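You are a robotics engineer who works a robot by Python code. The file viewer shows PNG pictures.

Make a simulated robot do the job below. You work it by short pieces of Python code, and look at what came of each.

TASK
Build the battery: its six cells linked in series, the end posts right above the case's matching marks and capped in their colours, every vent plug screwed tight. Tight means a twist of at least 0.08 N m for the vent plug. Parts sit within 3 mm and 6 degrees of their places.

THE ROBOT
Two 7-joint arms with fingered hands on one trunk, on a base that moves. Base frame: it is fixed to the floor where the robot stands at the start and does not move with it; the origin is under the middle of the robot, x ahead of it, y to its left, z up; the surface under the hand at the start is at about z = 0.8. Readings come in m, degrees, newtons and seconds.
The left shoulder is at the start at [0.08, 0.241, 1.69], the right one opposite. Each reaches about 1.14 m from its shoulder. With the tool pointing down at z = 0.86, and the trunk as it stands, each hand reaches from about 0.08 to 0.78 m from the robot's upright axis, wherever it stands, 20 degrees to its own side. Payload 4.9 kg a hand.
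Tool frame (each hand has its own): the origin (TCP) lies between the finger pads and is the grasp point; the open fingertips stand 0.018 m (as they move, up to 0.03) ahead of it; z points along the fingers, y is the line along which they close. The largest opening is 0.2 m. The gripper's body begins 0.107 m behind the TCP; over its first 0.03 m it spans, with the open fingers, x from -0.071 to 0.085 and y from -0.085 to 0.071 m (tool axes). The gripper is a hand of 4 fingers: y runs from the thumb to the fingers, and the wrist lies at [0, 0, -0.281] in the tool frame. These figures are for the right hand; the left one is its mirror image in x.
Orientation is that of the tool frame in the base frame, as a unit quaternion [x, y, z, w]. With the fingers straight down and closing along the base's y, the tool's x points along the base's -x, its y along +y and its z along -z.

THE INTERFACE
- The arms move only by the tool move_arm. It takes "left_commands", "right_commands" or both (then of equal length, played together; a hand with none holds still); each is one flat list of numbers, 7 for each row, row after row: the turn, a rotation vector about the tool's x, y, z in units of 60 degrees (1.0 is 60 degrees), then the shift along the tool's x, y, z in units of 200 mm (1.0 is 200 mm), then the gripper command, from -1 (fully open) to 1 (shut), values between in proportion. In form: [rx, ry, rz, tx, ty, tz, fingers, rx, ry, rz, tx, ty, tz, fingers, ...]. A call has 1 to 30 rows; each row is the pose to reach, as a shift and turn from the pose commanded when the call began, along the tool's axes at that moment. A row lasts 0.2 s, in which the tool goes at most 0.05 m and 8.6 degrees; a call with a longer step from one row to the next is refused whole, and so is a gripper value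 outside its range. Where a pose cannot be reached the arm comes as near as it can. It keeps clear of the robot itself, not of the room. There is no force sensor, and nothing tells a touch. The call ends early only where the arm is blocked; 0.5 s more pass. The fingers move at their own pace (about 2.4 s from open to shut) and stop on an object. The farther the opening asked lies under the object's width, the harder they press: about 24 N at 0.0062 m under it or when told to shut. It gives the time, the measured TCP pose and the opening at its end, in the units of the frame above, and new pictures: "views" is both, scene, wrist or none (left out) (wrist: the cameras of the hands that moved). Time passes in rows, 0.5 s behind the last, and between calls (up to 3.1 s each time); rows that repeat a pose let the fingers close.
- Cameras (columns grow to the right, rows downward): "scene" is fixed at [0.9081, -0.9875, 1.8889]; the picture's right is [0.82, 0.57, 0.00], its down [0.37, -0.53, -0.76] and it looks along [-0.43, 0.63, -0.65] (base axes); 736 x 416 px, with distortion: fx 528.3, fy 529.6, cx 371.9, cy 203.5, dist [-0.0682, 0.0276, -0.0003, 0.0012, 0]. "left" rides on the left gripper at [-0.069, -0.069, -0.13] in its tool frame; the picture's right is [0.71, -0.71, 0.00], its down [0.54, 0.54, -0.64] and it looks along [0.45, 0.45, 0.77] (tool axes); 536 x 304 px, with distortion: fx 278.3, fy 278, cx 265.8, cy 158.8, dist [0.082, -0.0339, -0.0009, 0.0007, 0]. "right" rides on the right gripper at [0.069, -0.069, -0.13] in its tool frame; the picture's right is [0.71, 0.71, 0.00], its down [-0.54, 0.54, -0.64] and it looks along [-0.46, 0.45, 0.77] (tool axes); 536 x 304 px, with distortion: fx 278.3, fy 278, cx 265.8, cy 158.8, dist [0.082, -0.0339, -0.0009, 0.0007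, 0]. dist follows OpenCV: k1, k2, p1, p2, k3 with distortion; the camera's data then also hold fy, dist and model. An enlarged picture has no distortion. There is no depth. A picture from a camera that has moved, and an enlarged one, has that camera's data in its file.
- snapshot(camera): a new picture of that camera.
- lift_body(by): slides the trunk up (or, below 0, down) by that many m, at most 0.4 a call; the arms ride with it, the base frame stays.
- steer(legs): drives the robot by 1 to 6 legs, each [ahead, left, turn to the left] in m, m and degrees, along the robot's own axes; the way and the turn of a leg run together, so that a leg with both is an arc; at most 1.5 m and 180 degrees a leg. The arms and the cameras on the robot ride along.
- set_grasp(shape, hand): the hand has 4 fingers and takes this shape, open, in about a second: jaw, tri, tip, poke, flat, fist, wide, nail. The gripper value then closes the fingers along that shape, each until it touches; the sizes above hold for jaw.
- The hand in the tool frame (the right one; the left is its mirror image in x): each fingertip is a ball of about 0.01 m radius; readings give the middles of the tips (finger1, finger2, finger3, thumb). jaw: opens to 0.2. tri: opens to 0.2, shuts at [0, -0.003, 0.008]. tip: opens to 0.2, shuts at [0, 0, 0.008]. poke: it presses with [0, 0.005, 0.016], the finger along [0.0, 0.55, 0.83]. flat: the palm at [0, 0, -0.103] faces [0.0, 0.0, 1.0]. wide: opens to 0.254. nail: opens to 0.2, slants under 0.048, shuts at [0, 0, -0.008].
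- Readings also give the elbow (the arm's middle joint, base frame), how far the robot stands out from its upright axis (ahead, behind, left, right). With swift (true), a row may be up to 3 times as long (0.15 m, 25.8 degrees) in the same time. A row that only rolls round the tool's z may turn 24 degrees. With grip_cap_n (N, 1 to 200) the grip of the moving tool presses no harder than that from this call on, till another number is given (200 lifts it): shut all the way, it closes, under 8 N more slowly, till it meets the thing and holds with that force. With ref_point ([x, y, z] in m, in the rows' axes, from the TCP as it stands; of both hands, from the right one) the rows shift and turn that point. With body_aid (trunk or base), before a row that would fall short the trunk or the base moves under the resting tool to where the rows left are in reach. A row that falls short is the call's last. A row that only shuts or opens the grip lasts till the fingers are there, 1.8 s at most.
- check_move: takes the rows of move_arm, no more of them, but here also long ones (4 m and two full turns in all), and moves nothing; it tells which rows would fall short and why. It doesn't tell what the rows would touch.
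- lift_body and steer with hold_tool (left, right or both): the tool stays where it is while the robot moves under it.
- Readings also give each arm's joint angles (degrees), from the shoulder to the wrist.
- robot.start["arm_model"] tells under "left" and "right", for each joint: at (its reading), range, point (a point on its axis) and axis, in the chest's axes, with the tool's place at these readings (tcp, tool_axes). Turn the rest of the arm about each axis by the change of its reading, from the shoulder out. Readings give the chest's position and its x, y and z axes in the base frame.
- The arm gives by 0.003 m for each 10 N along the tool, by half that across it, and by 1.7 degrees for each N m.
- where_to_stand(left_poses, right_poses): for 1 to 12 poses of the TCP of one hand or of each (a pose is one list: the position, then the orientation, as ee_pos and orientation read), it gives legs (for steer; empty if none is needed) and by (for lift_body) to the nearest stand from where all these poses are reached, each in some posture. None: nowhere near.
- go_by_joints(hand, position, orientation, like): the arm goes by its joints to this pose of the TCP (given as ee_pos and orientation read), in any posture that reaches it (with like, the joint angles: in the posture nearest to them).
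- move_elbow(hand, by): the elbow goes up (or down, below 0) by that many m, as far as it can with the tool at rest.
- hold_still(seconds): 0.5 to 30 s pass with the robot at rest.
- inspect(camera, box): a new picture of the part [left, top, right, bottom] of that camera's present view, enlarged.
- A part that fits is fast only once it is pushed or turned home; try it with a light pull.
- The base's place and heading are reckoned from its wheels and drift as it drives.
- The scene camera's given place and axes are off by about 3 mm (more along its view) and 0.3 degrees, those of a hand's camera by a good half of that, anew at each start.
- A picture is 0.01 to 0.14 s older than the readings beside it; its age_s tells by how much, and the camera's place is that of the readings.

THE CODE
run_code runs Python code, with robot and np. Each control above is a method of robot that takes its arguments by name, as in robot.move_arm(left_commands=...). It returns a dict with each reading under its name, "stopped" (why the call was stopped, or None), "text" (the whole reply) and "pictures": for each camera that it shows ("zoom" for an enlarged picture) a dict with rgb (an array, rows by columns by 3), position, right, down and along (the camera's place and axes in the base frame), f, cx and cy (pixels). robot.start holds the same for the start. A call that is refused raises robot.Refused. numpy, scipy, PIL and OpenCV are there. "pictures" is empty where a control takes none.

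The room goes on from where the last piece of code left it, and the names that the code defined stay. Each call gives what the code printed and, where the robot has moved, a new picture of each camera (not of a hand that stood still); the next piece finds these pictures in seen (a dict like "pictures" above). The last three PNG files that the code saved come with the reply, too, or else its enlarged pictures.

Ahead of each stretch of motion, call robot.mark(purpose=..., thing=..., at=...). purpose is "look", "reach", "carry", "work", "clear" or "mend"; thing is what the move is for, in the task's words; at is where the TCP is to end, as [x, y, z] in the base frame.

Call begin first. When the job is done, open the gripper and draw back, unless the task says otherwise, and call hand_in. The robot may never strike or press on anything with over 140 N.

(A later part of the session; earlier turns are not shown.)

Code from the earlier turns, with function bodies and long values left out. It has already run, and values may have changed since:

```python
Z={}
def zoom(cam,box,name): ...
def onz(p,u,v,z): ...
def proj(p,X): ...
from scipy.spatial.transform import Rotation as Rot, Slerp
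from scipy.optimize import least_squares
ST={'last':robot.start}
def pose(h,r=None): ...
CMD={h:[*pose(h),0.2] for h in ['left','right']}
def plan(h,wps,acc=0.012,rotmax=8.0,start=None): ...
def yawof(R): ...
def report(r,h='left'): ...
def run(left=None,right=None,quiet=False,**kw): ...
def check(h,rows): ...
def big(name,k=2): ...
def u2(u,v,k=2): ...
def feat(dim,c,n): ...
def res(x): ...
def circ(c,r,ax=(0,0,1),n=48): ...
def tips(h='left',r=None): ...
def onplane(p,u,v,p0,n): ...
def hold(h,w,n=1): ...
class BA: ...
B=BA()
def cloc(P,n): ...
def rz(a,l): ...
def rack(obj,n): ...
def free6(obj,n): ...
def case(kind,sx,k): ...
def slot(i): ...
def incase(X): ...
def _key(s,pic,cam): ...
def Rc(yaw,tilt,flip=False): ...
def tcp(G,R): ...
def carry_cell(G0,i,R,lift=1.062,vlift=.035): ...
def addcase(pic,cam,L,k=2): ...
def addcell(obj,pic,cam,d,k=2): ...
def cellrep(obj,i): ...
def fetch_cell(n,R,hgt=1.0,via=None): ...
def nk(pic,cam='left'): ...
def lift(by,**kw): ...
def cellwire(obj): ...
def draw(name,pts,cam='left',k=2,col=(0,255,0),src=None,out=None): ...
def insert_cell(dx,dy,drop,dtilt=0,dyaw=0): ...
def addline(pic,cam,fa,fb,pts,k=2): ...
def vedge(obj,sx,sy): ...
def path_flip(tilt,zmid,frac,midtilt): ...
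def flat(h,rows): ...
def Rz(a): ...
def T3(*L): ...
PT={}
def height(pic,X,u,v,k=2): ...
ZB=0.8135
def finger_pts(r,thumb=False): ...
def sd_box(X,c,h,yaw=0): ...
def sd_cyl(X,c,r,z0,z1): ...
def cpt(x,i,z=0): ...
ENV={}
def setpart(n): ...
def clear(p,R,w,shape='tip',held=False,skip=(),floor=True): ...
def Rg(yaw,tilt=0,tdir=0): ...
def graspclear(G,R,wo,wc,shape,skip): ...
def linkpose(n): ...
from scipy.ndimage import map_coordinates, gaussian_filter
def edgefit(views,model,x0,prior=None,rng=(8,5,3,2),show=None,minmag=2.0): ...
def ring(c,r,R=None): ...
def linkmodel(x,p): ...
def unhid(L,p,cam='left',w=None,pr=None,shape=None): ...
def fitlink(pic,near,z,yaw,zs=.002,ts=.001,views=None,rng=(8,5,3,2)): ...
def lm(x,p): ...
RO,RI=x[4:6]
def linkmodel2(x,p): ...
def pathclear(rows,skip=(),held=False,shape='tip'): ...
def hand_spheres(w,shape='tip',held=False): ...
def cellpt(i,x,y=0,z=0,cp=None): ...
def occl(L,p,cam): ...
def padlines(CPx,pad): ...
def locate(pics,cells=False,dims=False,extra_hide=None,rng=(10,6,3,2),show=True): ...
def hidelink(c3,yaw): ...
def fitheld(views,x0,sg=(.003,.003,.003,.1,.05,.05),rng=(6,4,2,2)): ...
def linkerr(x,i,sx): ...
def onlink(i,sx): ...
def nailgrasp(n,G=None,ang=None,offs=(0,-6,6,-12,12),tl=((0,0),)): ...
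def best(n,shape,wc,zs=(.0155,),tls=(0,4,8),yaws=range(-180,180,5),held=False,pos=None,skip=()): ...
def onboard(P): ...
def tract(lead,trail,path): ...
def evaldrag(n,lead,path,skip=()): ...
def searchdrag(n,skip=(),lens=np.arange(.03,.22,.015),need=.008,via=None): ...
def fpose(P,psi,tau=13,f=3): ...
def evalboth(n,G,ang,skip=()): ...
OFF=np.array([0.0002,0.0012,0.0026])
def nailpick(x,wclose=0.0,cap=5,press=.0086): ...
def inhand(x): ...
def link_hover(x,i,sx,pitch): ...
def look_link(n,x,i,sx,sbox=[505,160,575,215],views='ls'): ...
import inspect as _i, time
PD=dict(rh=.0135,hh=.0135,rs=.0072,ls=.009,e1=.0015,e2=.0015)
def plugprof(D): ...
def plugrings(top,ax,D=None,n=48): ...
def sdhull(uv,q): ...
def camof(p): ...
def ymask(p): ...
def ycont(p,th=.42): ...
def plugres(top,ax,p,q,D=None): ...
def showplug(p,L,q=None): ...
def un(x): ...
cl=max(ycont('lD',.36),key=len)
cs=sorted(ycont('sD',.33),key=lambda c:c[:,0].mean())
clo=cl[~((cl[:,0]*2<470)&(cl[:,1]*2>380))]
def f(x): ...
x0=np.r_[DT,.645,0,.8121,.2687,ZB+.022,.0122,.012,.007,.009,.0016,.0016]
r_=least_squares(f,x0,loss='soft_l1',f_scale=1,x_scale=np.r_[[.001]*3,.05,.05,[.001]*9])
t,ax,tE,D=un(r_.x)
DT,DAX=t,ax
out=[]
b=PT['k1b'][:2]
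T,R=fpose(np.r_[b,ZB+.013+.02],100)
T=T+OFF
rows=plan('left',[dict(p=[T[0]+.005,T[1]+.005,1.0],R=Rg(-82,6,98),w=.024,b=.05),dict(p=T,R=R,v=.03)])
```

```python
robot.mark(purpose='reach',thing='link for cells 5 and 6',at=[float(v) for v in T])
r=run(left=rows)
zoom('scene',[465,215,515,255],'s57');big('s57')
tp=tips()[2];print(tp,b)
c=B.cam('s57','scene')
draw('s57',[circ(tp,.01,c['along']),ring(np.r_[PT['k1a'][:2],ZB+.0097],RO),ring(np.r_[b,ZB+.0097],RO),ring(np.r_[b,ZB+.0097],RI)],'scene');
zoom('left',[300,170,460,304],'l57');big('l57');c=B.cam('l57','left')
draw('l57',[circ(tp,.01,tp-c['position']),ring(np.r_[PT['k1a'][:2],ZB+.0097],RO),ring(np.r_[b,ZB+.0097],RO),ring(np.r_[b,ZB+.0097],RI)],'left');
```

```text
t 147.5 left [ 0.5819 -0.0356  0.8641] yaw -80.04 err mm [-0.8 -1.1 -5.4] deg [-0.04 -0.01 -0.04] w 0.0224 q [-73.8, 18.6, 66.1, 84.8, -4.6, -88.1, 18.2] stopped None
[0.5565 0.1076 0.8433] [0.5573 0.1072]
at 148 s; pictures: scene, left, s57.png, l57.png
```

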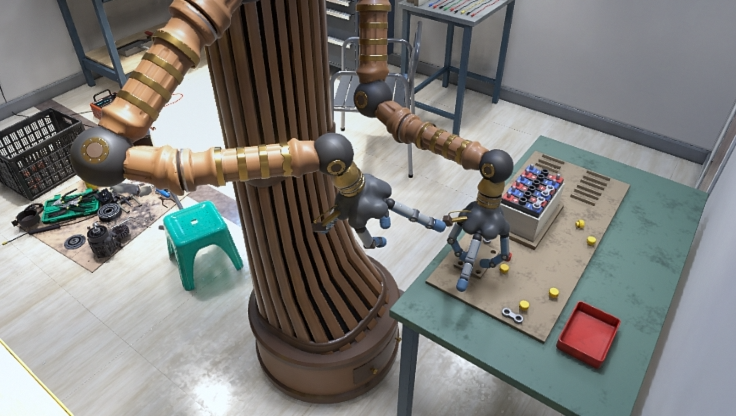

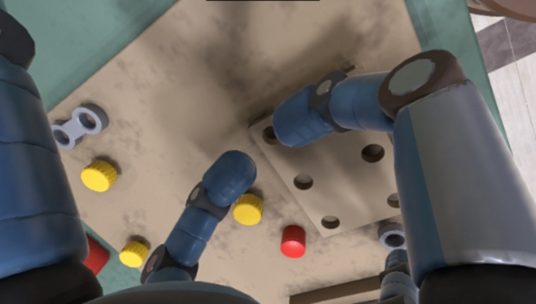

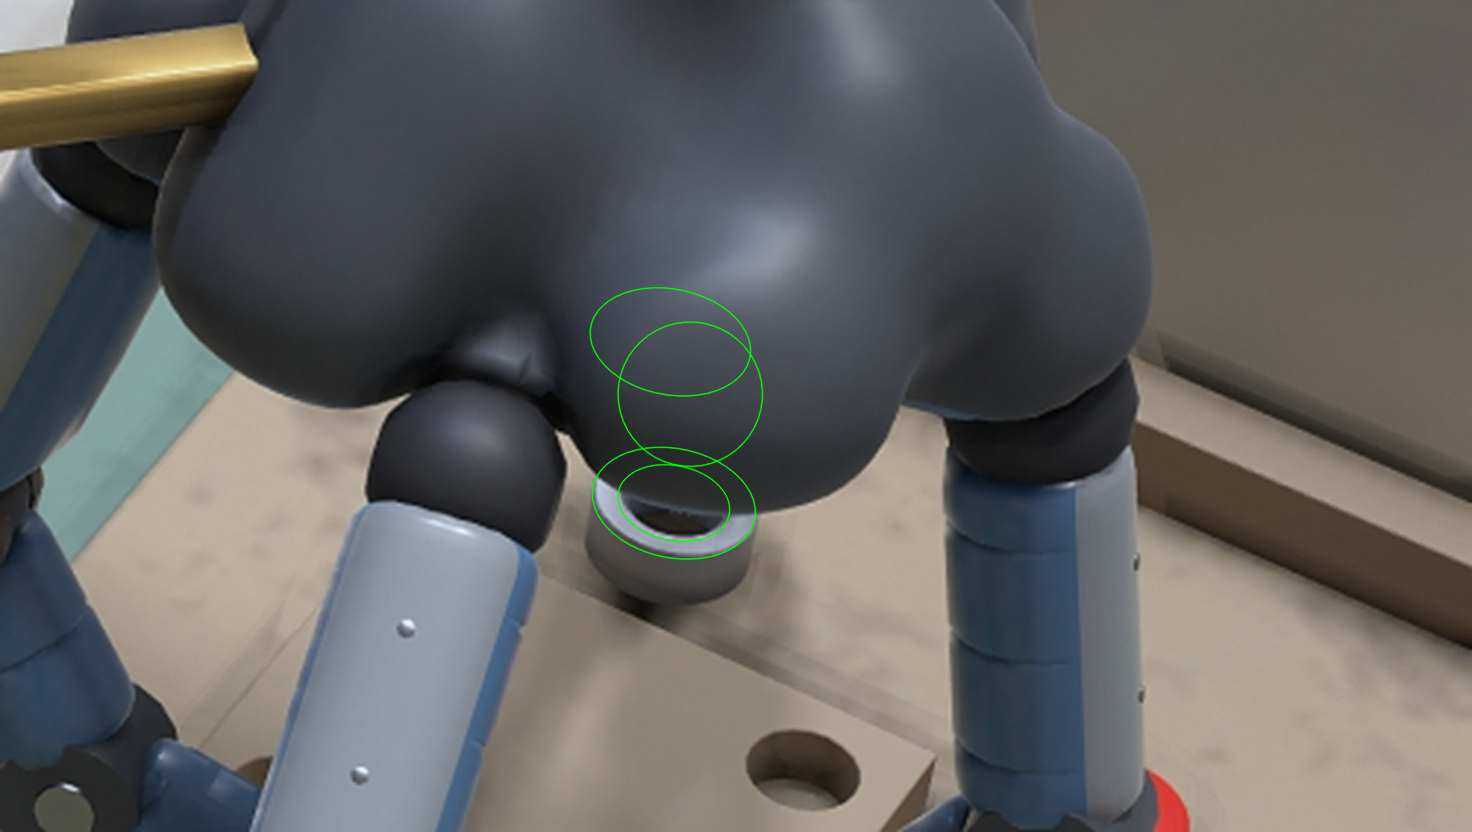

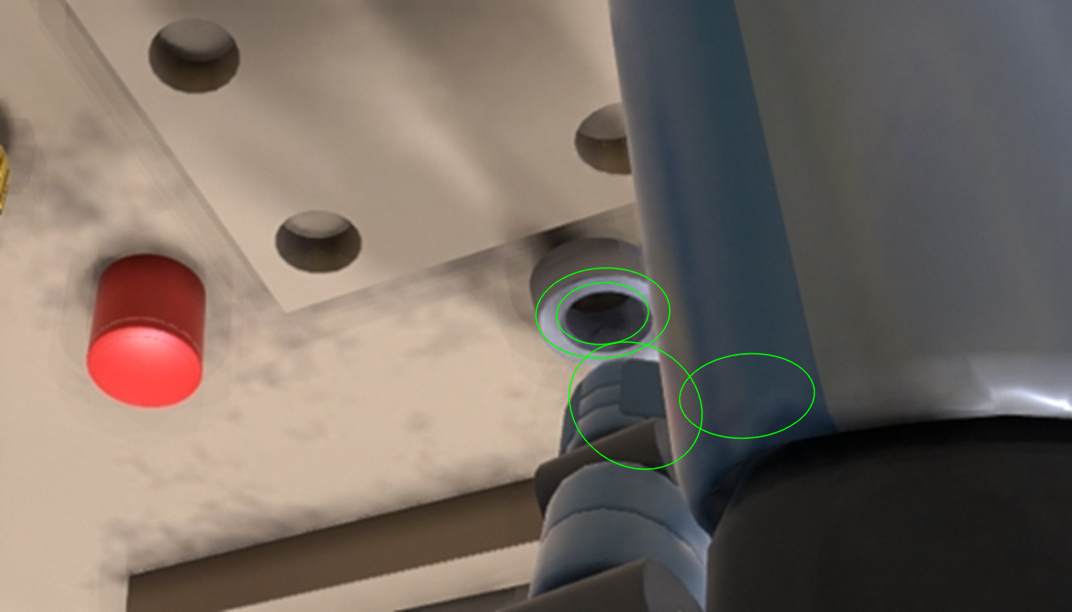

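```python
def dragrows(path,psis,f=3,z=.014,v=.016,start=None):
    T,R=fpose(np.r_[path[0],ZB+z],psis[0],f=f)
    rows=plan('left',[dict(p=T+OFF,R=R,v=.008)],start=start)
    # fingertip path, densely, with eased speed
    P=np.array([np.r_[q,ZB+z] for q in path]);fr=plan('left',[dict(p=q,v=v,b=.015) for q in P[1:]],acc=.005,start=(P[0],R,rows[-1][2]))
    X=np.array([P[0]]+[a[0] for a in fr]);s=np.r_[0,np.cumsum(np.linalg.norm(np.diff(X,axis=0),axis=1))];sp=np.r_[0,np.cumsum(np.linalg.norm(np.diff(P,axis=0),axis=1))]
    for q,si in zip(X[1:],s[1:]):
        T,R=fpose(q,np.interp(si/s[-1],sp/sp[-1],psis),f=f);rows.append((T+OFF,R,rows[-1][2]))
    return rows
rows=dragrows([b,(.60,.114),(.75,.11)],[100,104,118]);n1=len(rows)
pe,Re,we=rows[-1];H=np.r_[.7335,.1104,ZB+.036]+OFF
r2=plan('left',[dict(p=pe+[0,0,.03],v=.02,b=.01),dict(p=(pe+H)/2+[0,0,.04],R=Rg(-30,5,130),b=.04),dict(p=H,R=Rg(0),w=.024,v=.03)],start=rows[-1])
print(n1,len(r2),[clear(p-OFF,R_,w,'nail',False,['k1'])[:2] for p,R_,w in rows+r2])
check('left',rows+r2)
```

```text
17 12 [(0.0149, 'plate'), (0.0103, 'plate'), (0.0062, 'plate'), (0.0077, 'plate'), (0.0099, 'plate'), (0.012, 'plate'), (0.0118, 'red'), (0.0067, 'red'), (0.0087, 'red'), (0.0165, 'red'), (0.0234, 'Cp'), (0.0184, 'Cp'), (0.0154, 'Cp'), (0.0165, 'Cp'), (0.0219, 'Cp'), (0.0182, 'tray'), (0.0162, 'tray'), (0.0287, 'tray'), (0.0447, 'tray'), (0.0483, 'Cp'), (0.0479, 'Cp'), (0.0405, 'case'), (0.0382, 'case'), (0.0392, 'case'), (0.0394, 'case'), (0.0409, 'case'), (0.0416, 'red'), (0.0387, 'plate'), (0.0363, 'plate')]
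every row is in reach
left fingertips at the last pose, as now bent (base frame): [[0.878, 0.111, 0.86], [0.735, 0.132, 0.857], [0.589, 0.111, 0.862], [0.735, 0.09, 0.857]]
at 148 s; pictures: scene
```

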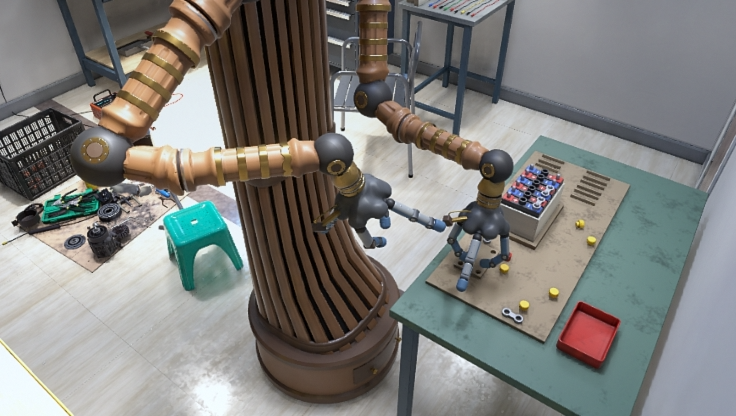

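```python
robot.mark(purpose='work',thing='link for cells 5 and 6 (slide it clear of the case)',at=[float(v) for v in pe])
r=run(left=rows)
zoom('scene',[515,245,565,285],'s58');big('s58');print(tips()[2])
```

```text
t 152.1 left [ 0.8191 -0.018   0.8464] yaw -62.17 err mm [ 0.8 -1.1 -4.1] deg [ 0.16  0.16 -0.17] w 0.0224 q [-20.8, 54.5, 50.6, 11.1, -33.1, -54.1, 32.4] stopped None
[0.7488 0.1161 0.8304]
at 152 s; pictures: scene, left, s58.png
```

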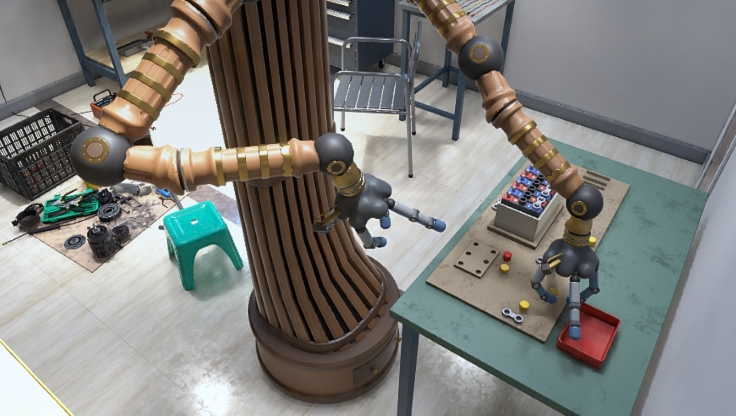

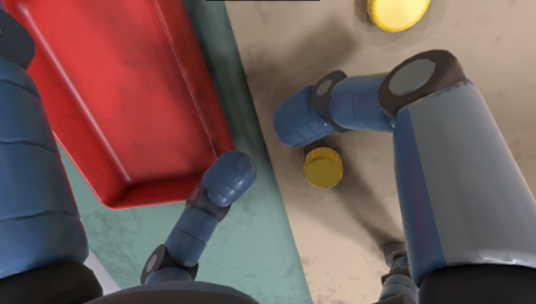

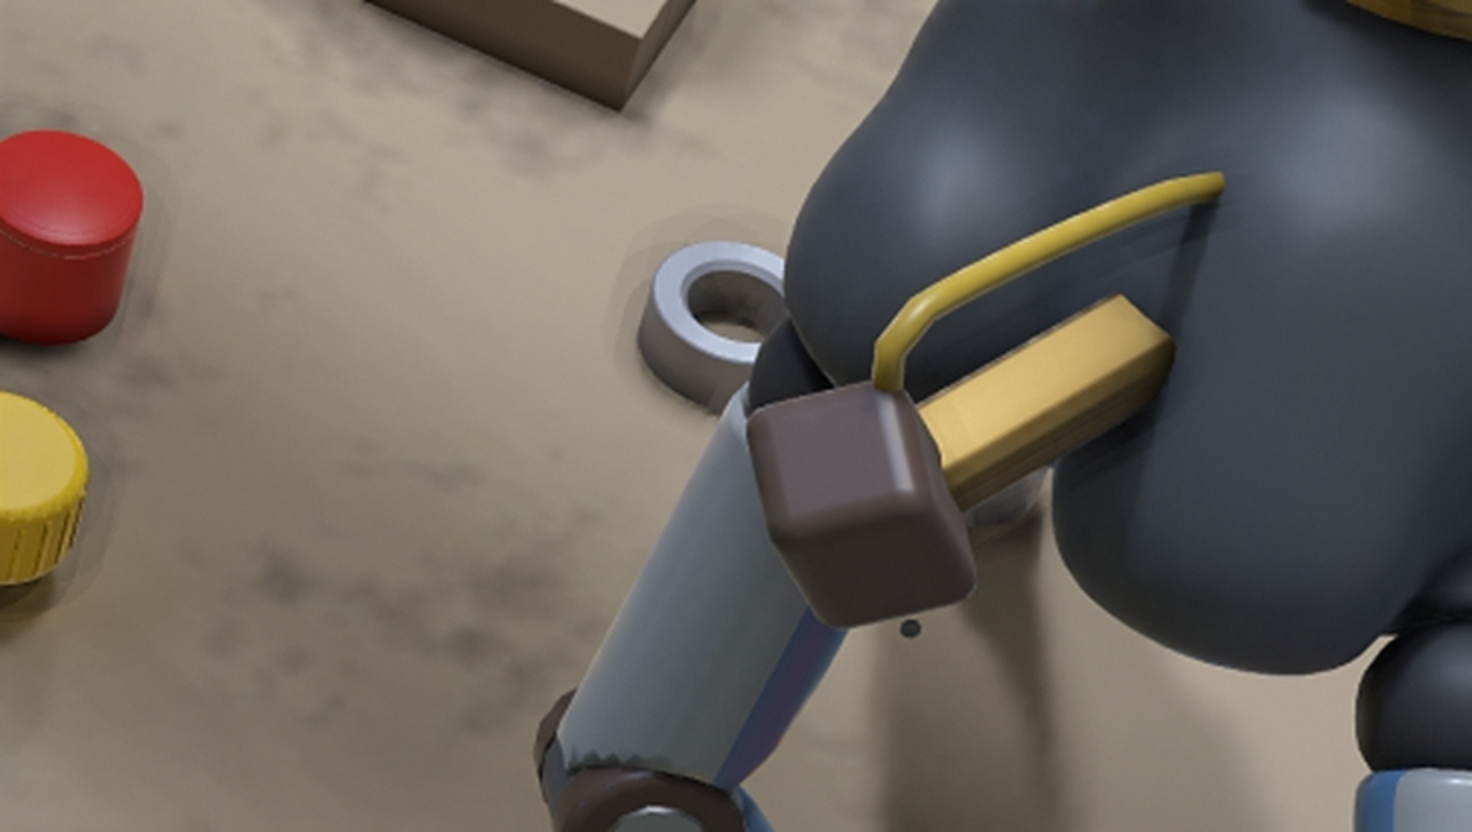

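```python
zoom('left',[290,135,360,200],'lCp');zoom('scene',[535,280,575,310],'sCp')
a=onz(B.cam('s58','scene'),*u2(735,302),ZB+.0097);tp=tips()[2];print(a,np.linalg.norm((a-tp)[:2]))
d=(tp-a)[:2];d/=np.linalg.norm(d);G=a[:2]+d*.01655;yl=np.degrees(np.arctan2(d[1],d[0]));print(G,yl)
H=np.r_[G,ZB+.036]+OFF
r2=plan('left',[dict(p=pe+[0,0,.03],v=.02,b=.01),dict(p=(pe+H)/2+[0,0,.04],R=Rg(-30,5,130),b=.04),dict(p=H,R=Rg(yl),w=.024,v=.03)])
print(pathclear([(p-OFF,R_,w) for p,R_,w in r2],['k1'],shape='nail'),clear(np.r_[G,ZB+.0025],Rg(yl),.024,'nail',False,['k1']))
robot.mark(purpose='reach',thing='link for cells 5 and 6',at=[float(v) for v in H-[0,0,.033]])
r=run(left=r2)
zoom('left',[215,70,345,170],'l59');x=fitlink('l59',(326,171),ZB+.0097,yl)
```

```text
[0.7154 0.1161 0.8232] 0.033341802879281096
[0.732  0.1161] -0.06206752352387073
(0.0287, 'tray', 'f2s2') (0.0157, 'heads', 'palm')
t 155.8 left [0.7316 0.1154 0.8481] yaw -0.23 err mm [-0.6 -1.9 -4. ] deg [ 0.11 -0.11 -0.17] w 0.0224 q [-41.9, 41.3, 69.5, 56.5, -39.3, -76.8, 78.5] stopped None
edgefit n 108 med 0.27
link [0.7318 0.1138 0.8248] rel TCP [  0.2  -1.6 -23.3] tool [-0.1 -1.6 23.3] yaw 1.08 tilt [-0. -0.]
at 156 s; pictures: scene, left, lCp.png, sCp.png, l59.png
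```

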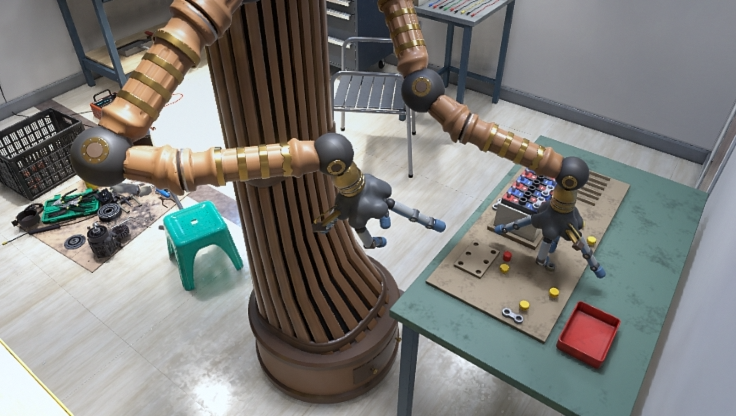

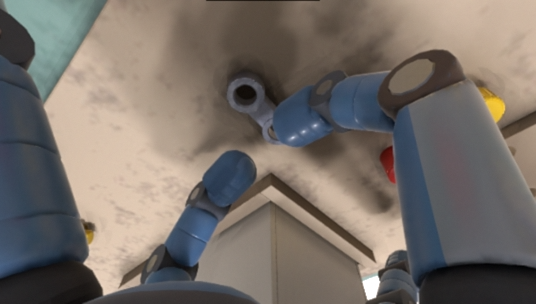

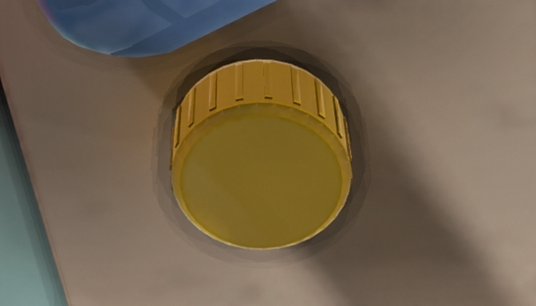

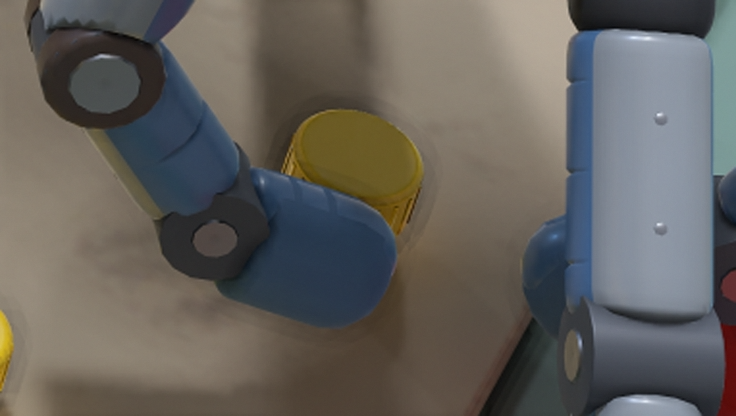

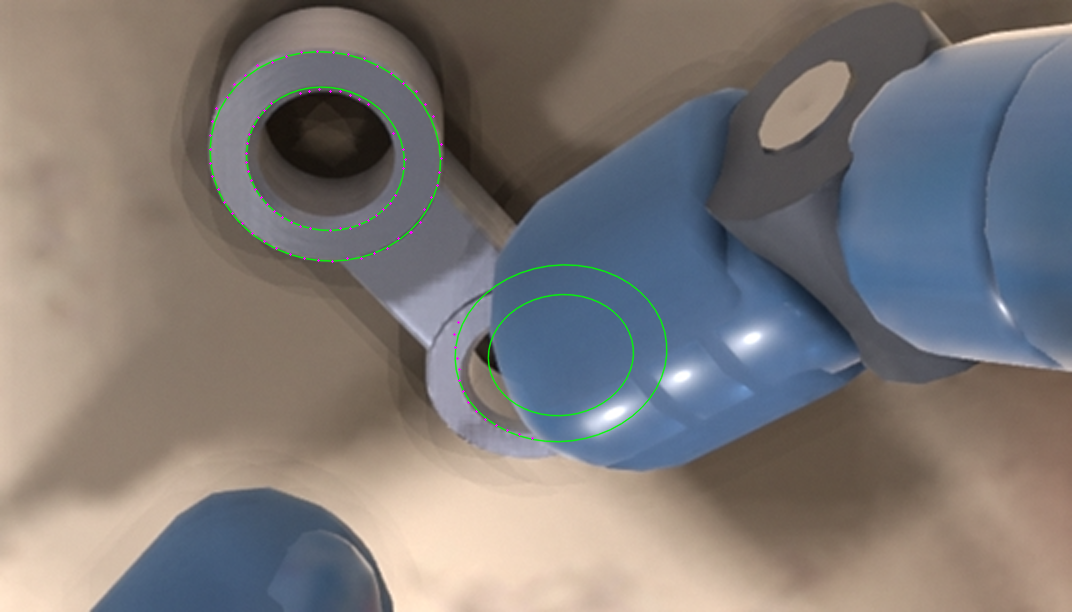

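```python
x=fitlink('l59',(326,158),ZB+.0097,-5,rng=(5,3,2,2))
```

```text
edgefit n 134 med 0.24
link [0.7316 0.1162 0.8238] rel TCP [  0.    0.8 -24.3] tool [ 0.   0.7 24.3] yaw 174.4 tilt [-0. -0.]
at 156 s; pictures: l59.png
```

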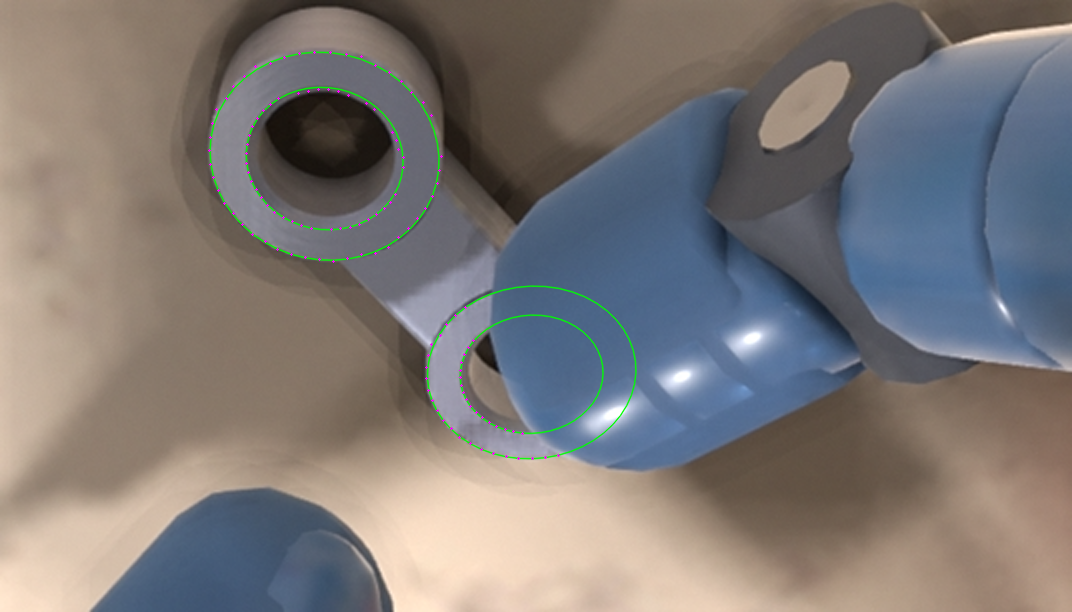

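```python
rows=nailpick(x,.007);print(len(rows),rows[-3][0],pathclear([(p-OFF,R_,w) for p,R_,w in rows],['k1'],shape='nail'))
robot.mark(purpose='reach',thing='link for cells 5 and 6',at=[float(v) for v in rows[-3][0]])
r=run(left=rows,grip_cap_n=5)
zoom('left',[205,80,345,200],'l60');big('l60')
p,R=pose('left');x0=np.r_[p+R.apply([0,0,-.009]),np.radians(yawof(R)),0,0]
x=fitheld([('l60','left')],x0,rng=(10,6,3,2))
```

```text
10 [0.7322 0.1181 0.8192] (0.0136, 'frame', 'f3s2')
t 158.9 left [0.7333 0.1159 0.8312] yaw -5.84 err mm [ 1.1 -2.2 -4. ] deg [-0.01 -0.23 -0.24] w 0.0091 q [-39.9, 41.7, 69.4, 52.6, -40.0, -74.2, 73.6] stopped None
edgefit n 148 med 0.64
link [0.7356 0.1134 0.8436] tool [ -2.6  -2.2 -12.3] yaw 173.45 tilt [-9.4 -1.4]
at 159 s; pictures: scene, left, l60.png
```

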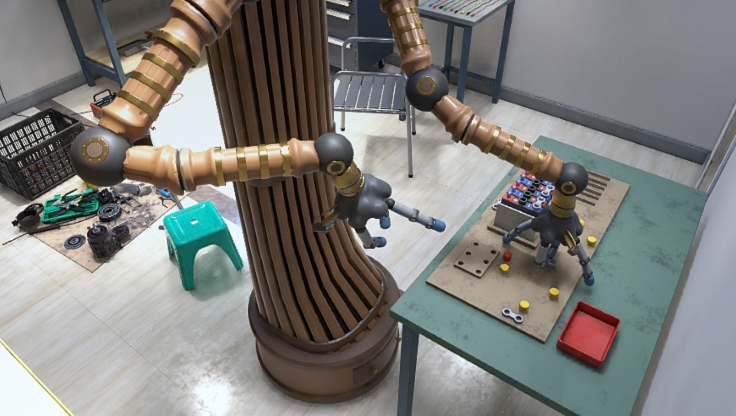

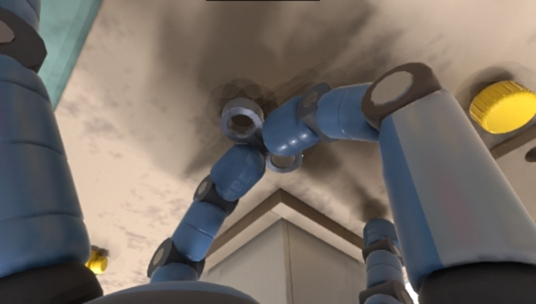

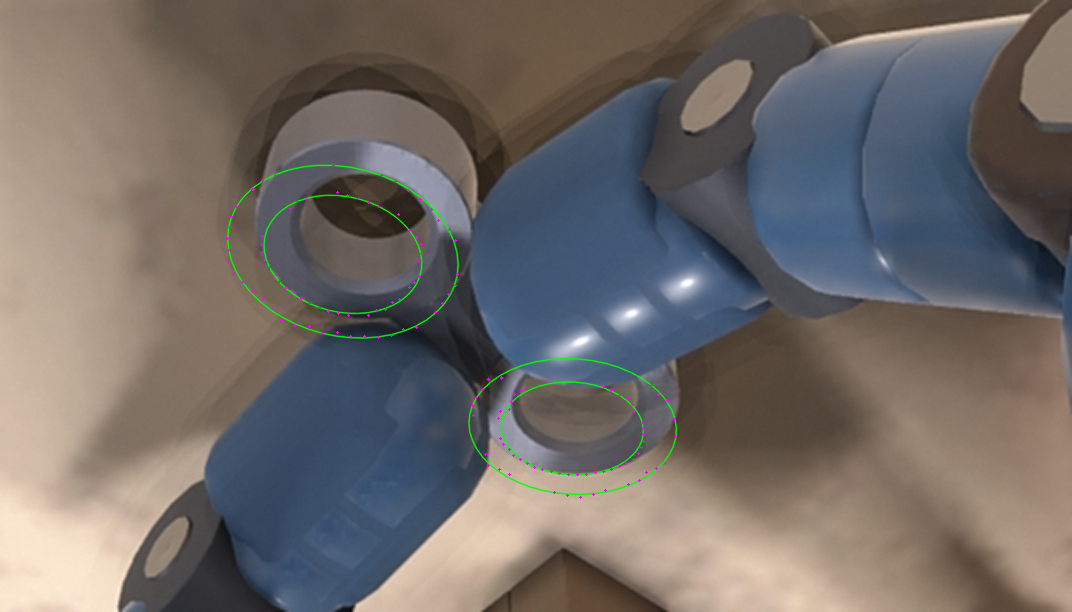

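```python
from scipy.optimize import differential_evolution
def linksearch(views,x0,span=(.004,.004,.005,.15,.2,.2),sg=(.003,.003,.003,.1,.1,.1)):
    x0=np.array(x0,float);G={};CAM={};M={}
    for p,c in views:
        im=Z[p]['rgb'].astype(float);G[p]=[np.stack([gaussian_filter(im[...,k],1.4,order=o) for k in range(3)],-1) for o in ((0,1),(1,0))];CAM[p]=B.cam(p,c);M[p]=[m for L,m in linkmodel2(x0,p)]
    def sc(x):
        R=Rot.from_rotvec([x[4],x[5],0])*Rot.from_rotvec([0,0,x[3]]);s=0
        Ls=[ring(x[:3]+R.apply([q*.01655,0,0]),r,R) for q in (-1,1) for r in (RO,RI)]
        for p,c in views:
            for L,m in zip(Ls,M[p]):
                uv=proj(CAM[p],L);t=np.gradient(uv,axis=0);t/=np.linalg.norm(t,axis=1)[:,None]+1e-9;H_,W_=G[p][0].shape[:2]
                i=np.clip(np.round(uv[:,1]).astype(int),0,H_-1);j=np.clip(np.round(uv[:,0]).astype(int),0,W_-1)
                g=np.linalg.norm(-t[:,1:2]*G[p][0][i,j]+t[:,0:1]*G[p][1][i,j],axis=1);s+=np.sqrt(g)[m].sum()
        return -s
    r=differential_evolution(sc,[(a-b,a+b) for a,b in zip(x0,span)],popsize=14,maxiter=70,tol=1e-4,seed=1,polish=False)
    return fitheld(views,r.x,sg=sg,rng=(3,2,2))
t0=time.time();x=linksearch([('l60','left')],np.r_[p+R.apply([0,0,-.006]),np.radians(yawof(R)),0,0]);print(time.time()-t0)
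```

```text
edgefit n 155 med 0.47
link [0.7328 0.1167 0.8357] tool [ 0.6  0.8 -4.5] yaw 168.08 tilt [-3.8  1. ]
10.23342251777649
at 159 s; pictures: l60.png
```

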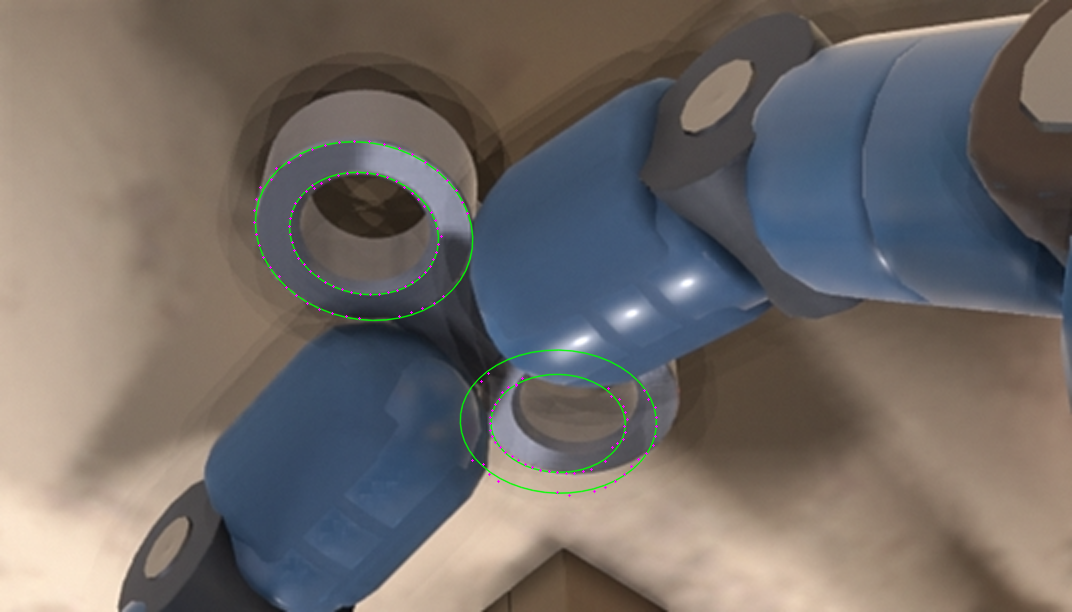

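```python
def linkinit(obs,x0,sg=(.003,.003,.002,.2,.1,.1)):
    """obs: (pic,s,u,v) ring centres in 2x pixels; s=-1/+1 along the link's own axis (nearest is chosen)"""
    x0=np.array(x0,float)
    def cen(x):
        R=Rot.from_rotvec([x[4],x[5],0])*Rot.from_rotvec([0,0,x[3]]);return np.array([x[:3]+R.apply([s*.01655,0,0]) for s in (-1,1)])
    O=[(B.cam(p,camof(p)),np.array(u2(u,v,2))) for p,u,v in obs];K=[np.linalg.norm(proj(c,cen(x0))-q,axis=1).argmin() for c,q in O]
    return least_squares(lambda x:np.r_[np.concatenate([proj(c,cen(x))[k]-q for (c,q),k in zip(O,K)]),(x-x0)/sg],x0,x_scale=sg).x
x1=linkinit([('l60',364,231),('l60',578,397)],np.r_[x[:3],np.radians(174),x[4],0]);x=fitheld([('l60','left')],x1,rng=(4,3,2,2))
zoom('scene',[525,240,565,275],'s60');draw('s60',[L for L,m in linkmodel2(x,'s60')],'scene');print(inhand(x)[1].as_euler('xyz',degrees=True))
```

```text
edgefit n 156 med 0.22
link [0.7325 0.1151 0.8352] tool [ 0.7 -0.8 -4. ] yaw 173.5 tilt [-3.3 -1. ]
[-176.7789   -1.1301    0.6198]
at 159 s; pictures: l60.png, s60.png
```

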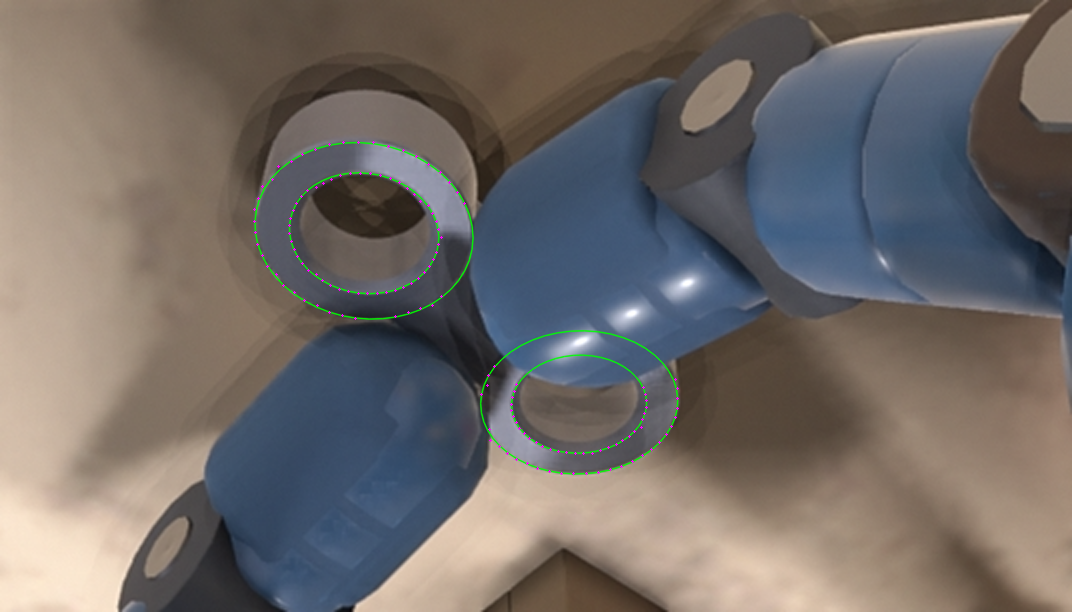

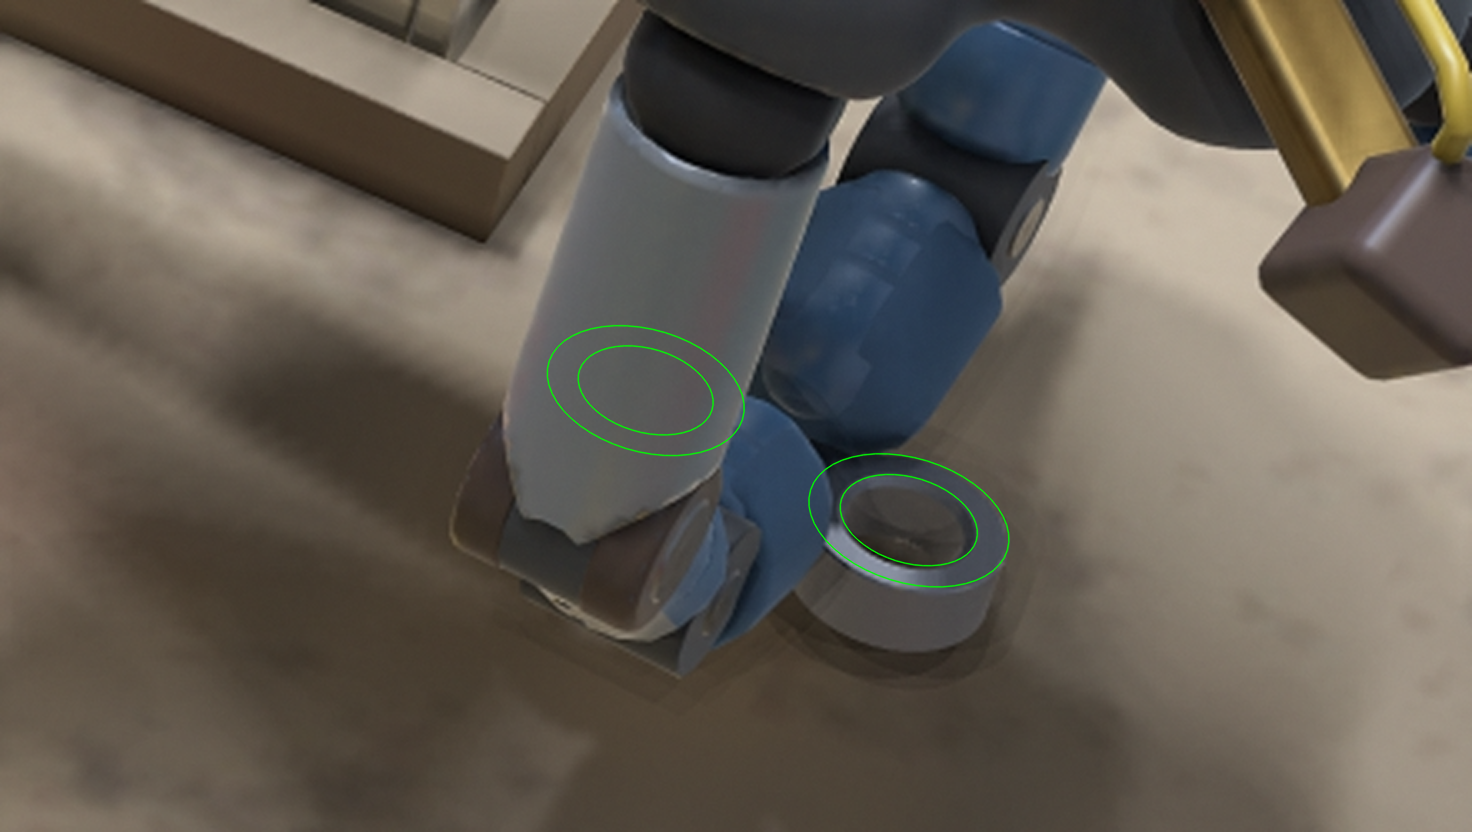

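```python
print(np.array(ST['last']['left_fingertips']))
r=robot.hold_still(seconds=2);ST['last']=r;report(r);print(np.array(r['left_fingertips']))
zoom('left',[205,80,345,200],'l61');x=fitheld([('l61','left')],x,rng=(4,3,2,2))
```

```text
[[-0.1222  0.0002  0.0028]
 [-0.0002  0.0142 -0.0078]
 [ 0.122  -0.0006  0.0034]
 [-0.0002 -0.0133 -0.0087]]
t 160.9 left [0.7355 0.1167 0.8322] yaw -5.73 err mm [ 3.3 -1.4 -3. ] deg [-0.01 -0.23 -0.13] w 0.0091 q [-39.7, 41.7, 69.3, 52.4, -40.1, -74.2, 73.6] stopped None
[[-0.121   0.0002  0.0043]
 [-0.0002  0.0142 -0.0078]
 [ 0.1216  0.      0.0045]
 [-0.0002 -0.0133 -0.0087]]
edgefit n 132 med 0.52
link [0.7315 0.1176 0.8325] tool [ 4.1  0.5 -0.3] yaw 173.75 tilt [-7.4 -0.1]
at 161 s; pictures: scene, l61.png
```

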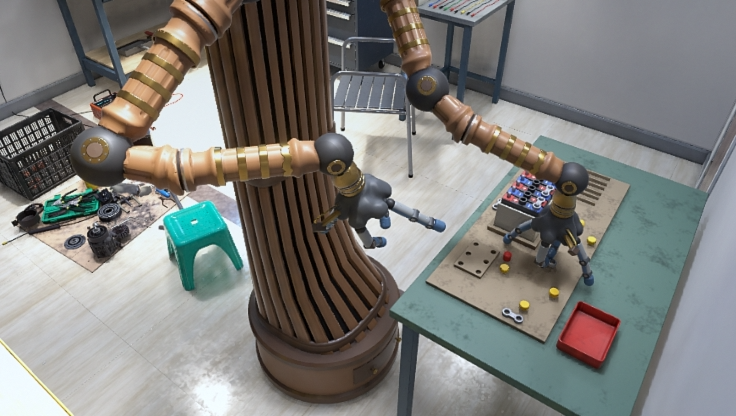

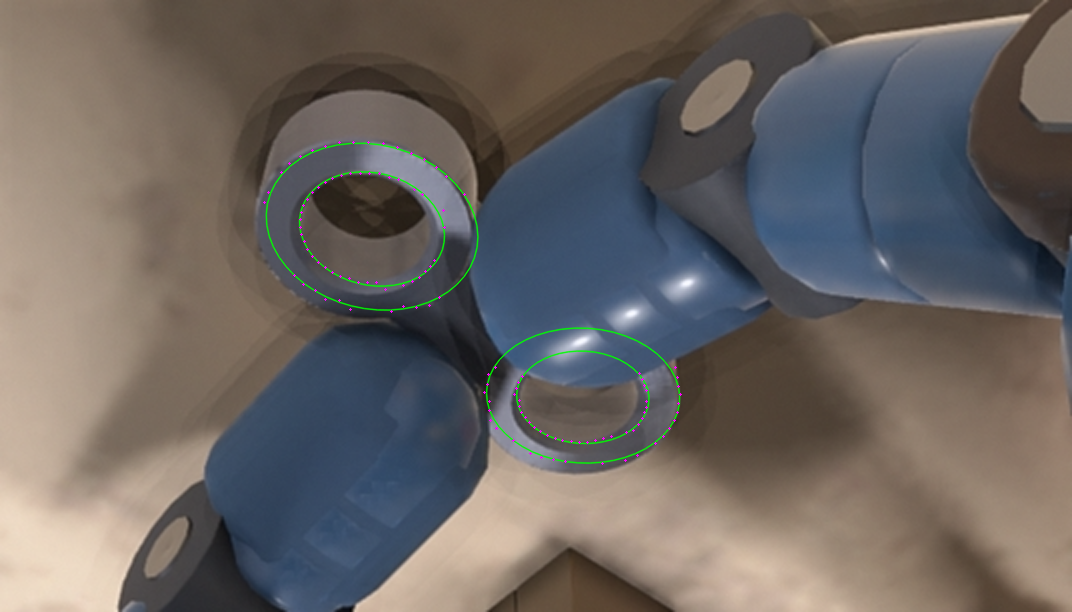

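```python
def cframe(pic):
    c=B.cam(pic,'left');return np.array(c['position']),Rot.from_matrix(np.stack([c['right'],c['down'],c['along']],1))
def x2R(x): return Rot.from_rotvec([x[4],x[5],0])*Rot.from_rotvec([0,0,x[3]])
def R2x(p,Rw):
    v=Rw.apply([0,0,1]);rv=np.cross([0,0,1],v);s=np.linalg.norm(rv);rv=rv/max(s,1e-9)*np.arcsin(min(s,1));ax=(Rot.from_rotvec(rv).inv()*Rw).apply([1,0,0]);return np.r_[p,np.arctan2(ax[1],ax[0]),rv[:2]]
HELD={}
def keep(pic,x):
    o,M=cframe(pic);HELD['c']=(M.inv().apply(x[:3]-o),M.inv()*x2R(x))
def heldx(pic):
    o,M=cframe(pic);t,Rl=HELD['c'];return R2x(o+M.apply(t),M*Rl)
x60=fitheld([('l60','left')],x1,rng=(4,3,2,2));keep('l60',x60)
x=fitheld([('l61','left')],heldx('l61'),rng=(3,2,2));keep('l61',x)
def look_link(n,i,sx,sbox=[505,160,575,215],views='ls'):
    zoom('left',[195,70,345,200],'la'+n);zoom('left',[110,0,470,220],'lb'+n);zoom('scene',sbox,'s'+n);x=heldx('la'+n)
    locate(['lb'+n,'la'+n],extra_hide=hidelink(x[:3],np.pi/2),show=True,rng=(10,6,3,2))
    x=fitheld([('la'+n,'left')],heldx('la'+n),rng=(4,2,2))
    if 's' in views: x=fitheld([('la'+n,'left'),('s'+n,'scene')],x,rng=(4,2,2))
    d,dy=linkerr(x,i,sx);return x,d,dy
H,R,xh=link_hover(x,5,1,-12);print(H,yawof(R),clear(H,R,.011,'nail',True),clear(H-[0,0,.011],R,.011,'nail',True),clear(H-[0,0,.011],R,.02,'nail',False))
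c,R0,w=CMD['left'];Hc=H+OFF
rows=plan('left',[dict(p=c+[.01,0,.05],v=.03,b=.02),dict(p=[.75,.15,.99],R=Rg(-35),v=.035,b=.05),dict(p=Hc+[.01,-.01,.04],R=R,v=.035,b=.025),dict(p=Hc,v=.012)],acc=.008)
print(len(rows),[clear(p-OFF,R_,.011,'nail',True,['k1'])[:2] for p,R_,w in rows]);check('left',rows)
```

```text
edgefit n 148 med 0.23
link [0.7326 0.1151 0.8354] tool [ 2.7 -1.9 -3.2] yaw 173.36 tilt [-3.4 -1.1]
edgefit n 155 med 0.24
link [0.7329 0.1167 0.8358] tool [ 2.5 -0.3 -3.6] yaw 173.36 tilt [-3.2 -1.1]
[0.658  0.3332 0.962 ] -90.99566748892612 (0.017, 'post6+1', 'f4s2') (0.0093, 'post6+1', 'f4s2') (0.0087, 'neck6', 'f4s2')
19 [(0.0187, 'frame'), (0.0268, 'case'), (0.0224, 'case'), (0.0015, 'case'), (-0.0089, 'on_L1'), (0.0056, 'on_L1'), (0.0151, 'post2+1'), (0.0199, 'post3+1'), (0.0198, 'post4+1'), (0.0184, 'post5+1'), (0.017, 'post6+1'), (0.0256, 'post6+1'), (0.0443, 'post6+1'), (0.0505, 'post5+1'), (0.0474, 'post5+1'), (0.0404, 'post5+1'), (0.0311, 'post5+1'), (0.0223, 'post5+1'), (0.017, 'post6+1')]
every row is in reach
left fingertips at the last pose, as now bent (base frame): [[0.657, 0.214, 0.983], [0.673, 0.335, 0.969], [0.661, 0.452, 0.932], [0.645, 0.336, 0.97]]
at 161 s; pictures: scene, l60.png, l61.png
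```

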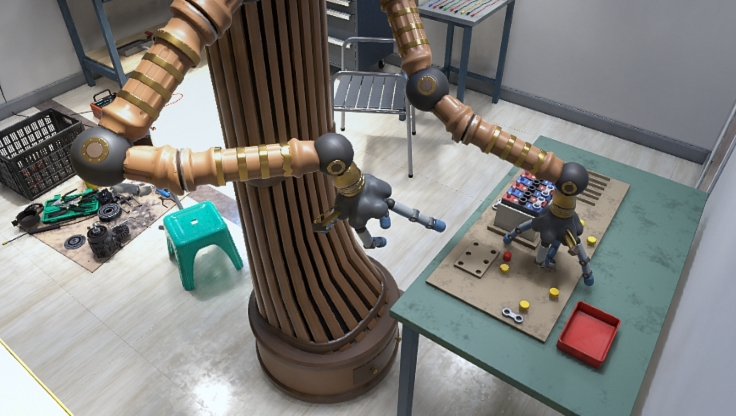

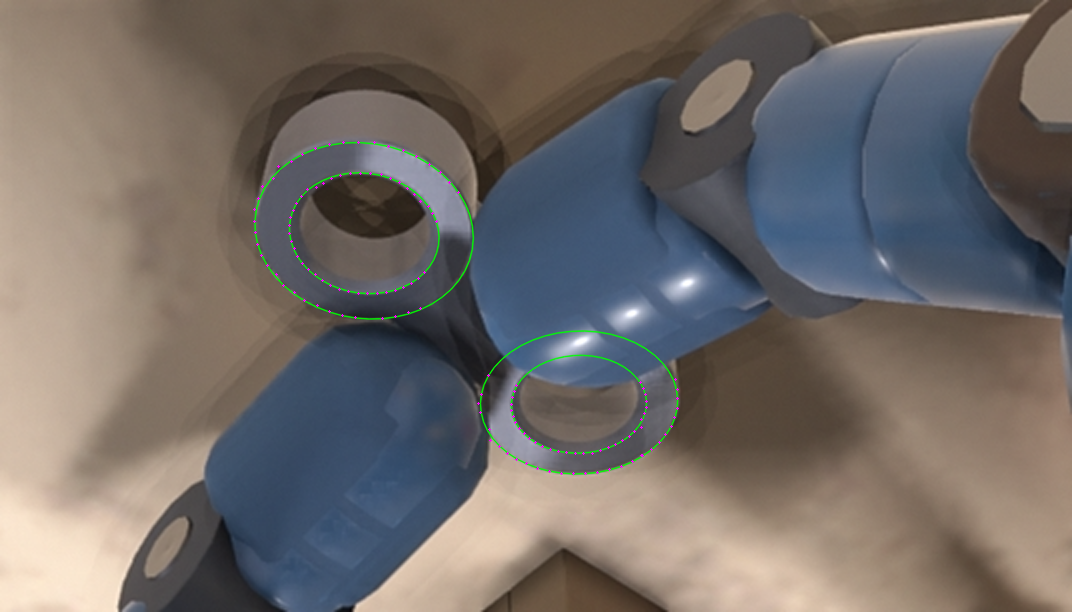

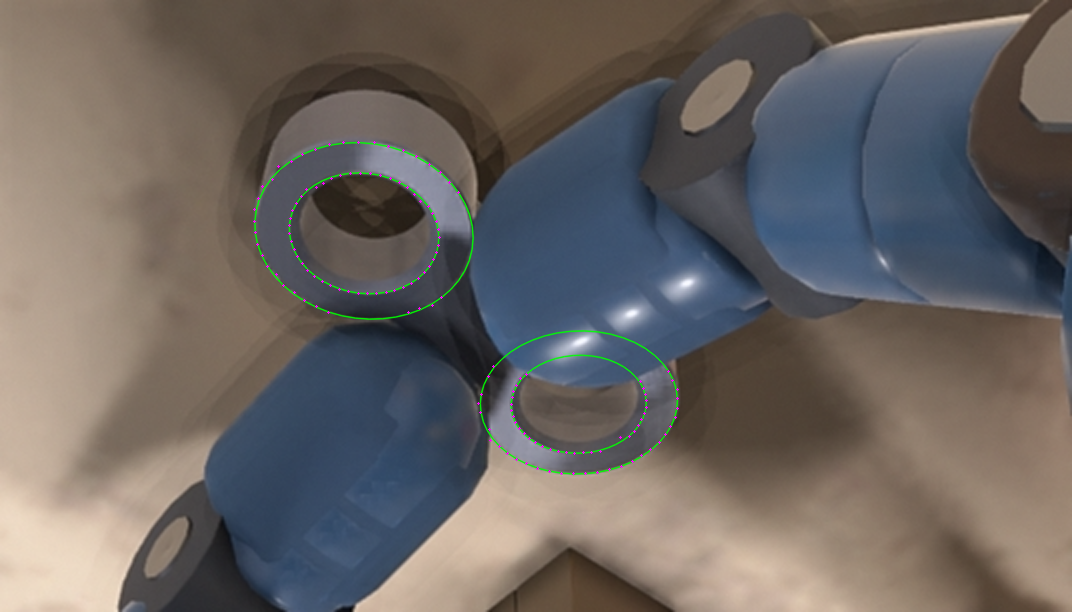

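```python
s_=np.sqrt(.5);a40=np.radians(40);MNT=Rot.from_matrix(np.stack([[s_,-s_,0],[s_*np.cos(a40),s_*np.cos(a40),-np.sin(a40)],[s_*np.sin(a40),s_*np.sin(a40),np.cos(a40)]],1))
def pictcp(pic):
    c=Z[pic];M=Rot.from_matrix(np.stack([c['right'],c['down'],c['along']],1));R=M*MNT.inv();return np.array(c['position'])-R.apply([-.069,-.069,-.13]),R
print(pictcp('l61')[0],pose('left')[0],np.degrees((pictcp('l61')[1]*pose('left')[1].inv()).as_rotvec()))
for pic,xx in (('l60',x60),('l61',x)):
    p,R_=pictcp(pic);print(R_.inv().apply(xx[:3]-p)*1000)
def inhand(x,pic=None):
    p,R=pictcp(pic or HELD['pic']);return R.inv().apply(x[:3]-p),R.inv()*x2R(x)
HELD['pic']='l61'
H,R,xh=link_hover(x,5,1,-12);Hc=H+OFF;print(H)
rows=plan('left',[dict(p=[.742,.112,.99],R=Rg(-8),v=.035,b=.035),dict(p=Hc+[.012,-.02,.04],R=R,v=.035,b=.025),dict(p=Hc,v=.012)],acc=.008)
cl_=[clear(p-OFF,R_,.011,'nail',True,['k1'])[:2] for p,R_,w in rows];print(len(rows),cl_)
if min(cl_)[0]>.012:
    robot.mark(purpose='carry',thing='link for cells 5 and 6',at=[float(v) for v in Hc-[0,0,.011]])
    r=run(left=rows,grip_cap_n=5);ENV.pop('k1')
    x,d,dy=look_link('62',5,1,[515,150,585,205],views='l')
```

```text
[0.732  0.1176 0.8311] [0.7355 0.1167 0.8322] [ 0.0382  0.165  -0.0431]
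[-1.0155 -0.8137 -4.7596]
[-0.9838 -0.7634 -4.6832]
[0.6586 0.3364 0.9601]
21 [(0.0192, 'frame'), (0.0272, 'case'), (0.0274, 'case'), (0.0304, 'case'), (0.04, 'heads'), (0.0338, 'neck1'), (0.0257, 'neck1'), (0.0248, 'neck2'), (0.0237, 'neck3'), (0.0228, 'neck4'), (0.0229, 'neck5'), (0.0217, 'post5+1'), (0.016, 'post6+1'), (0.027, 'post6+1'), (0.0435, 'post6+1'), (0.048, 'post5+1'), (0.0447, 'post5+1'), (0.0372, 'post5+1'), (0.0283, 'post5+1'), (0.0205, 'post6+1'), (0.014, 'post6+1')]
t 165.3 left [0.6573 0.3357 0.9626] yaw -90.75 err mm [-1.5 -1.9 -0.1] deg [-0.09 -0.02  0.25] w 0.0091 q [-24.3, 28.4, 57.3, 85.6, -13.7, -107.7, -32.7] stopped None
locate n 278 med 0.28 cam [0.3 0.3 0. ] [-0.03  0.01 -0.01]
edgefit n 156 med 0.25
link [0.657  0.3359 0.9657] tool [-0.4 -0.3 -3.1] yaw 88.47 tilt [-12.8   2.4]
 hole foot - post top 5 [-0.47 -0.63 12.11]
 hole foot - post top 6 [-0.78  0.05  4.74]
 move [ 0.62  0.29 -8.43] dyaw -0.54
at 165 s; pictures: scene, left, s62.png, lb62.png, la62.png
```

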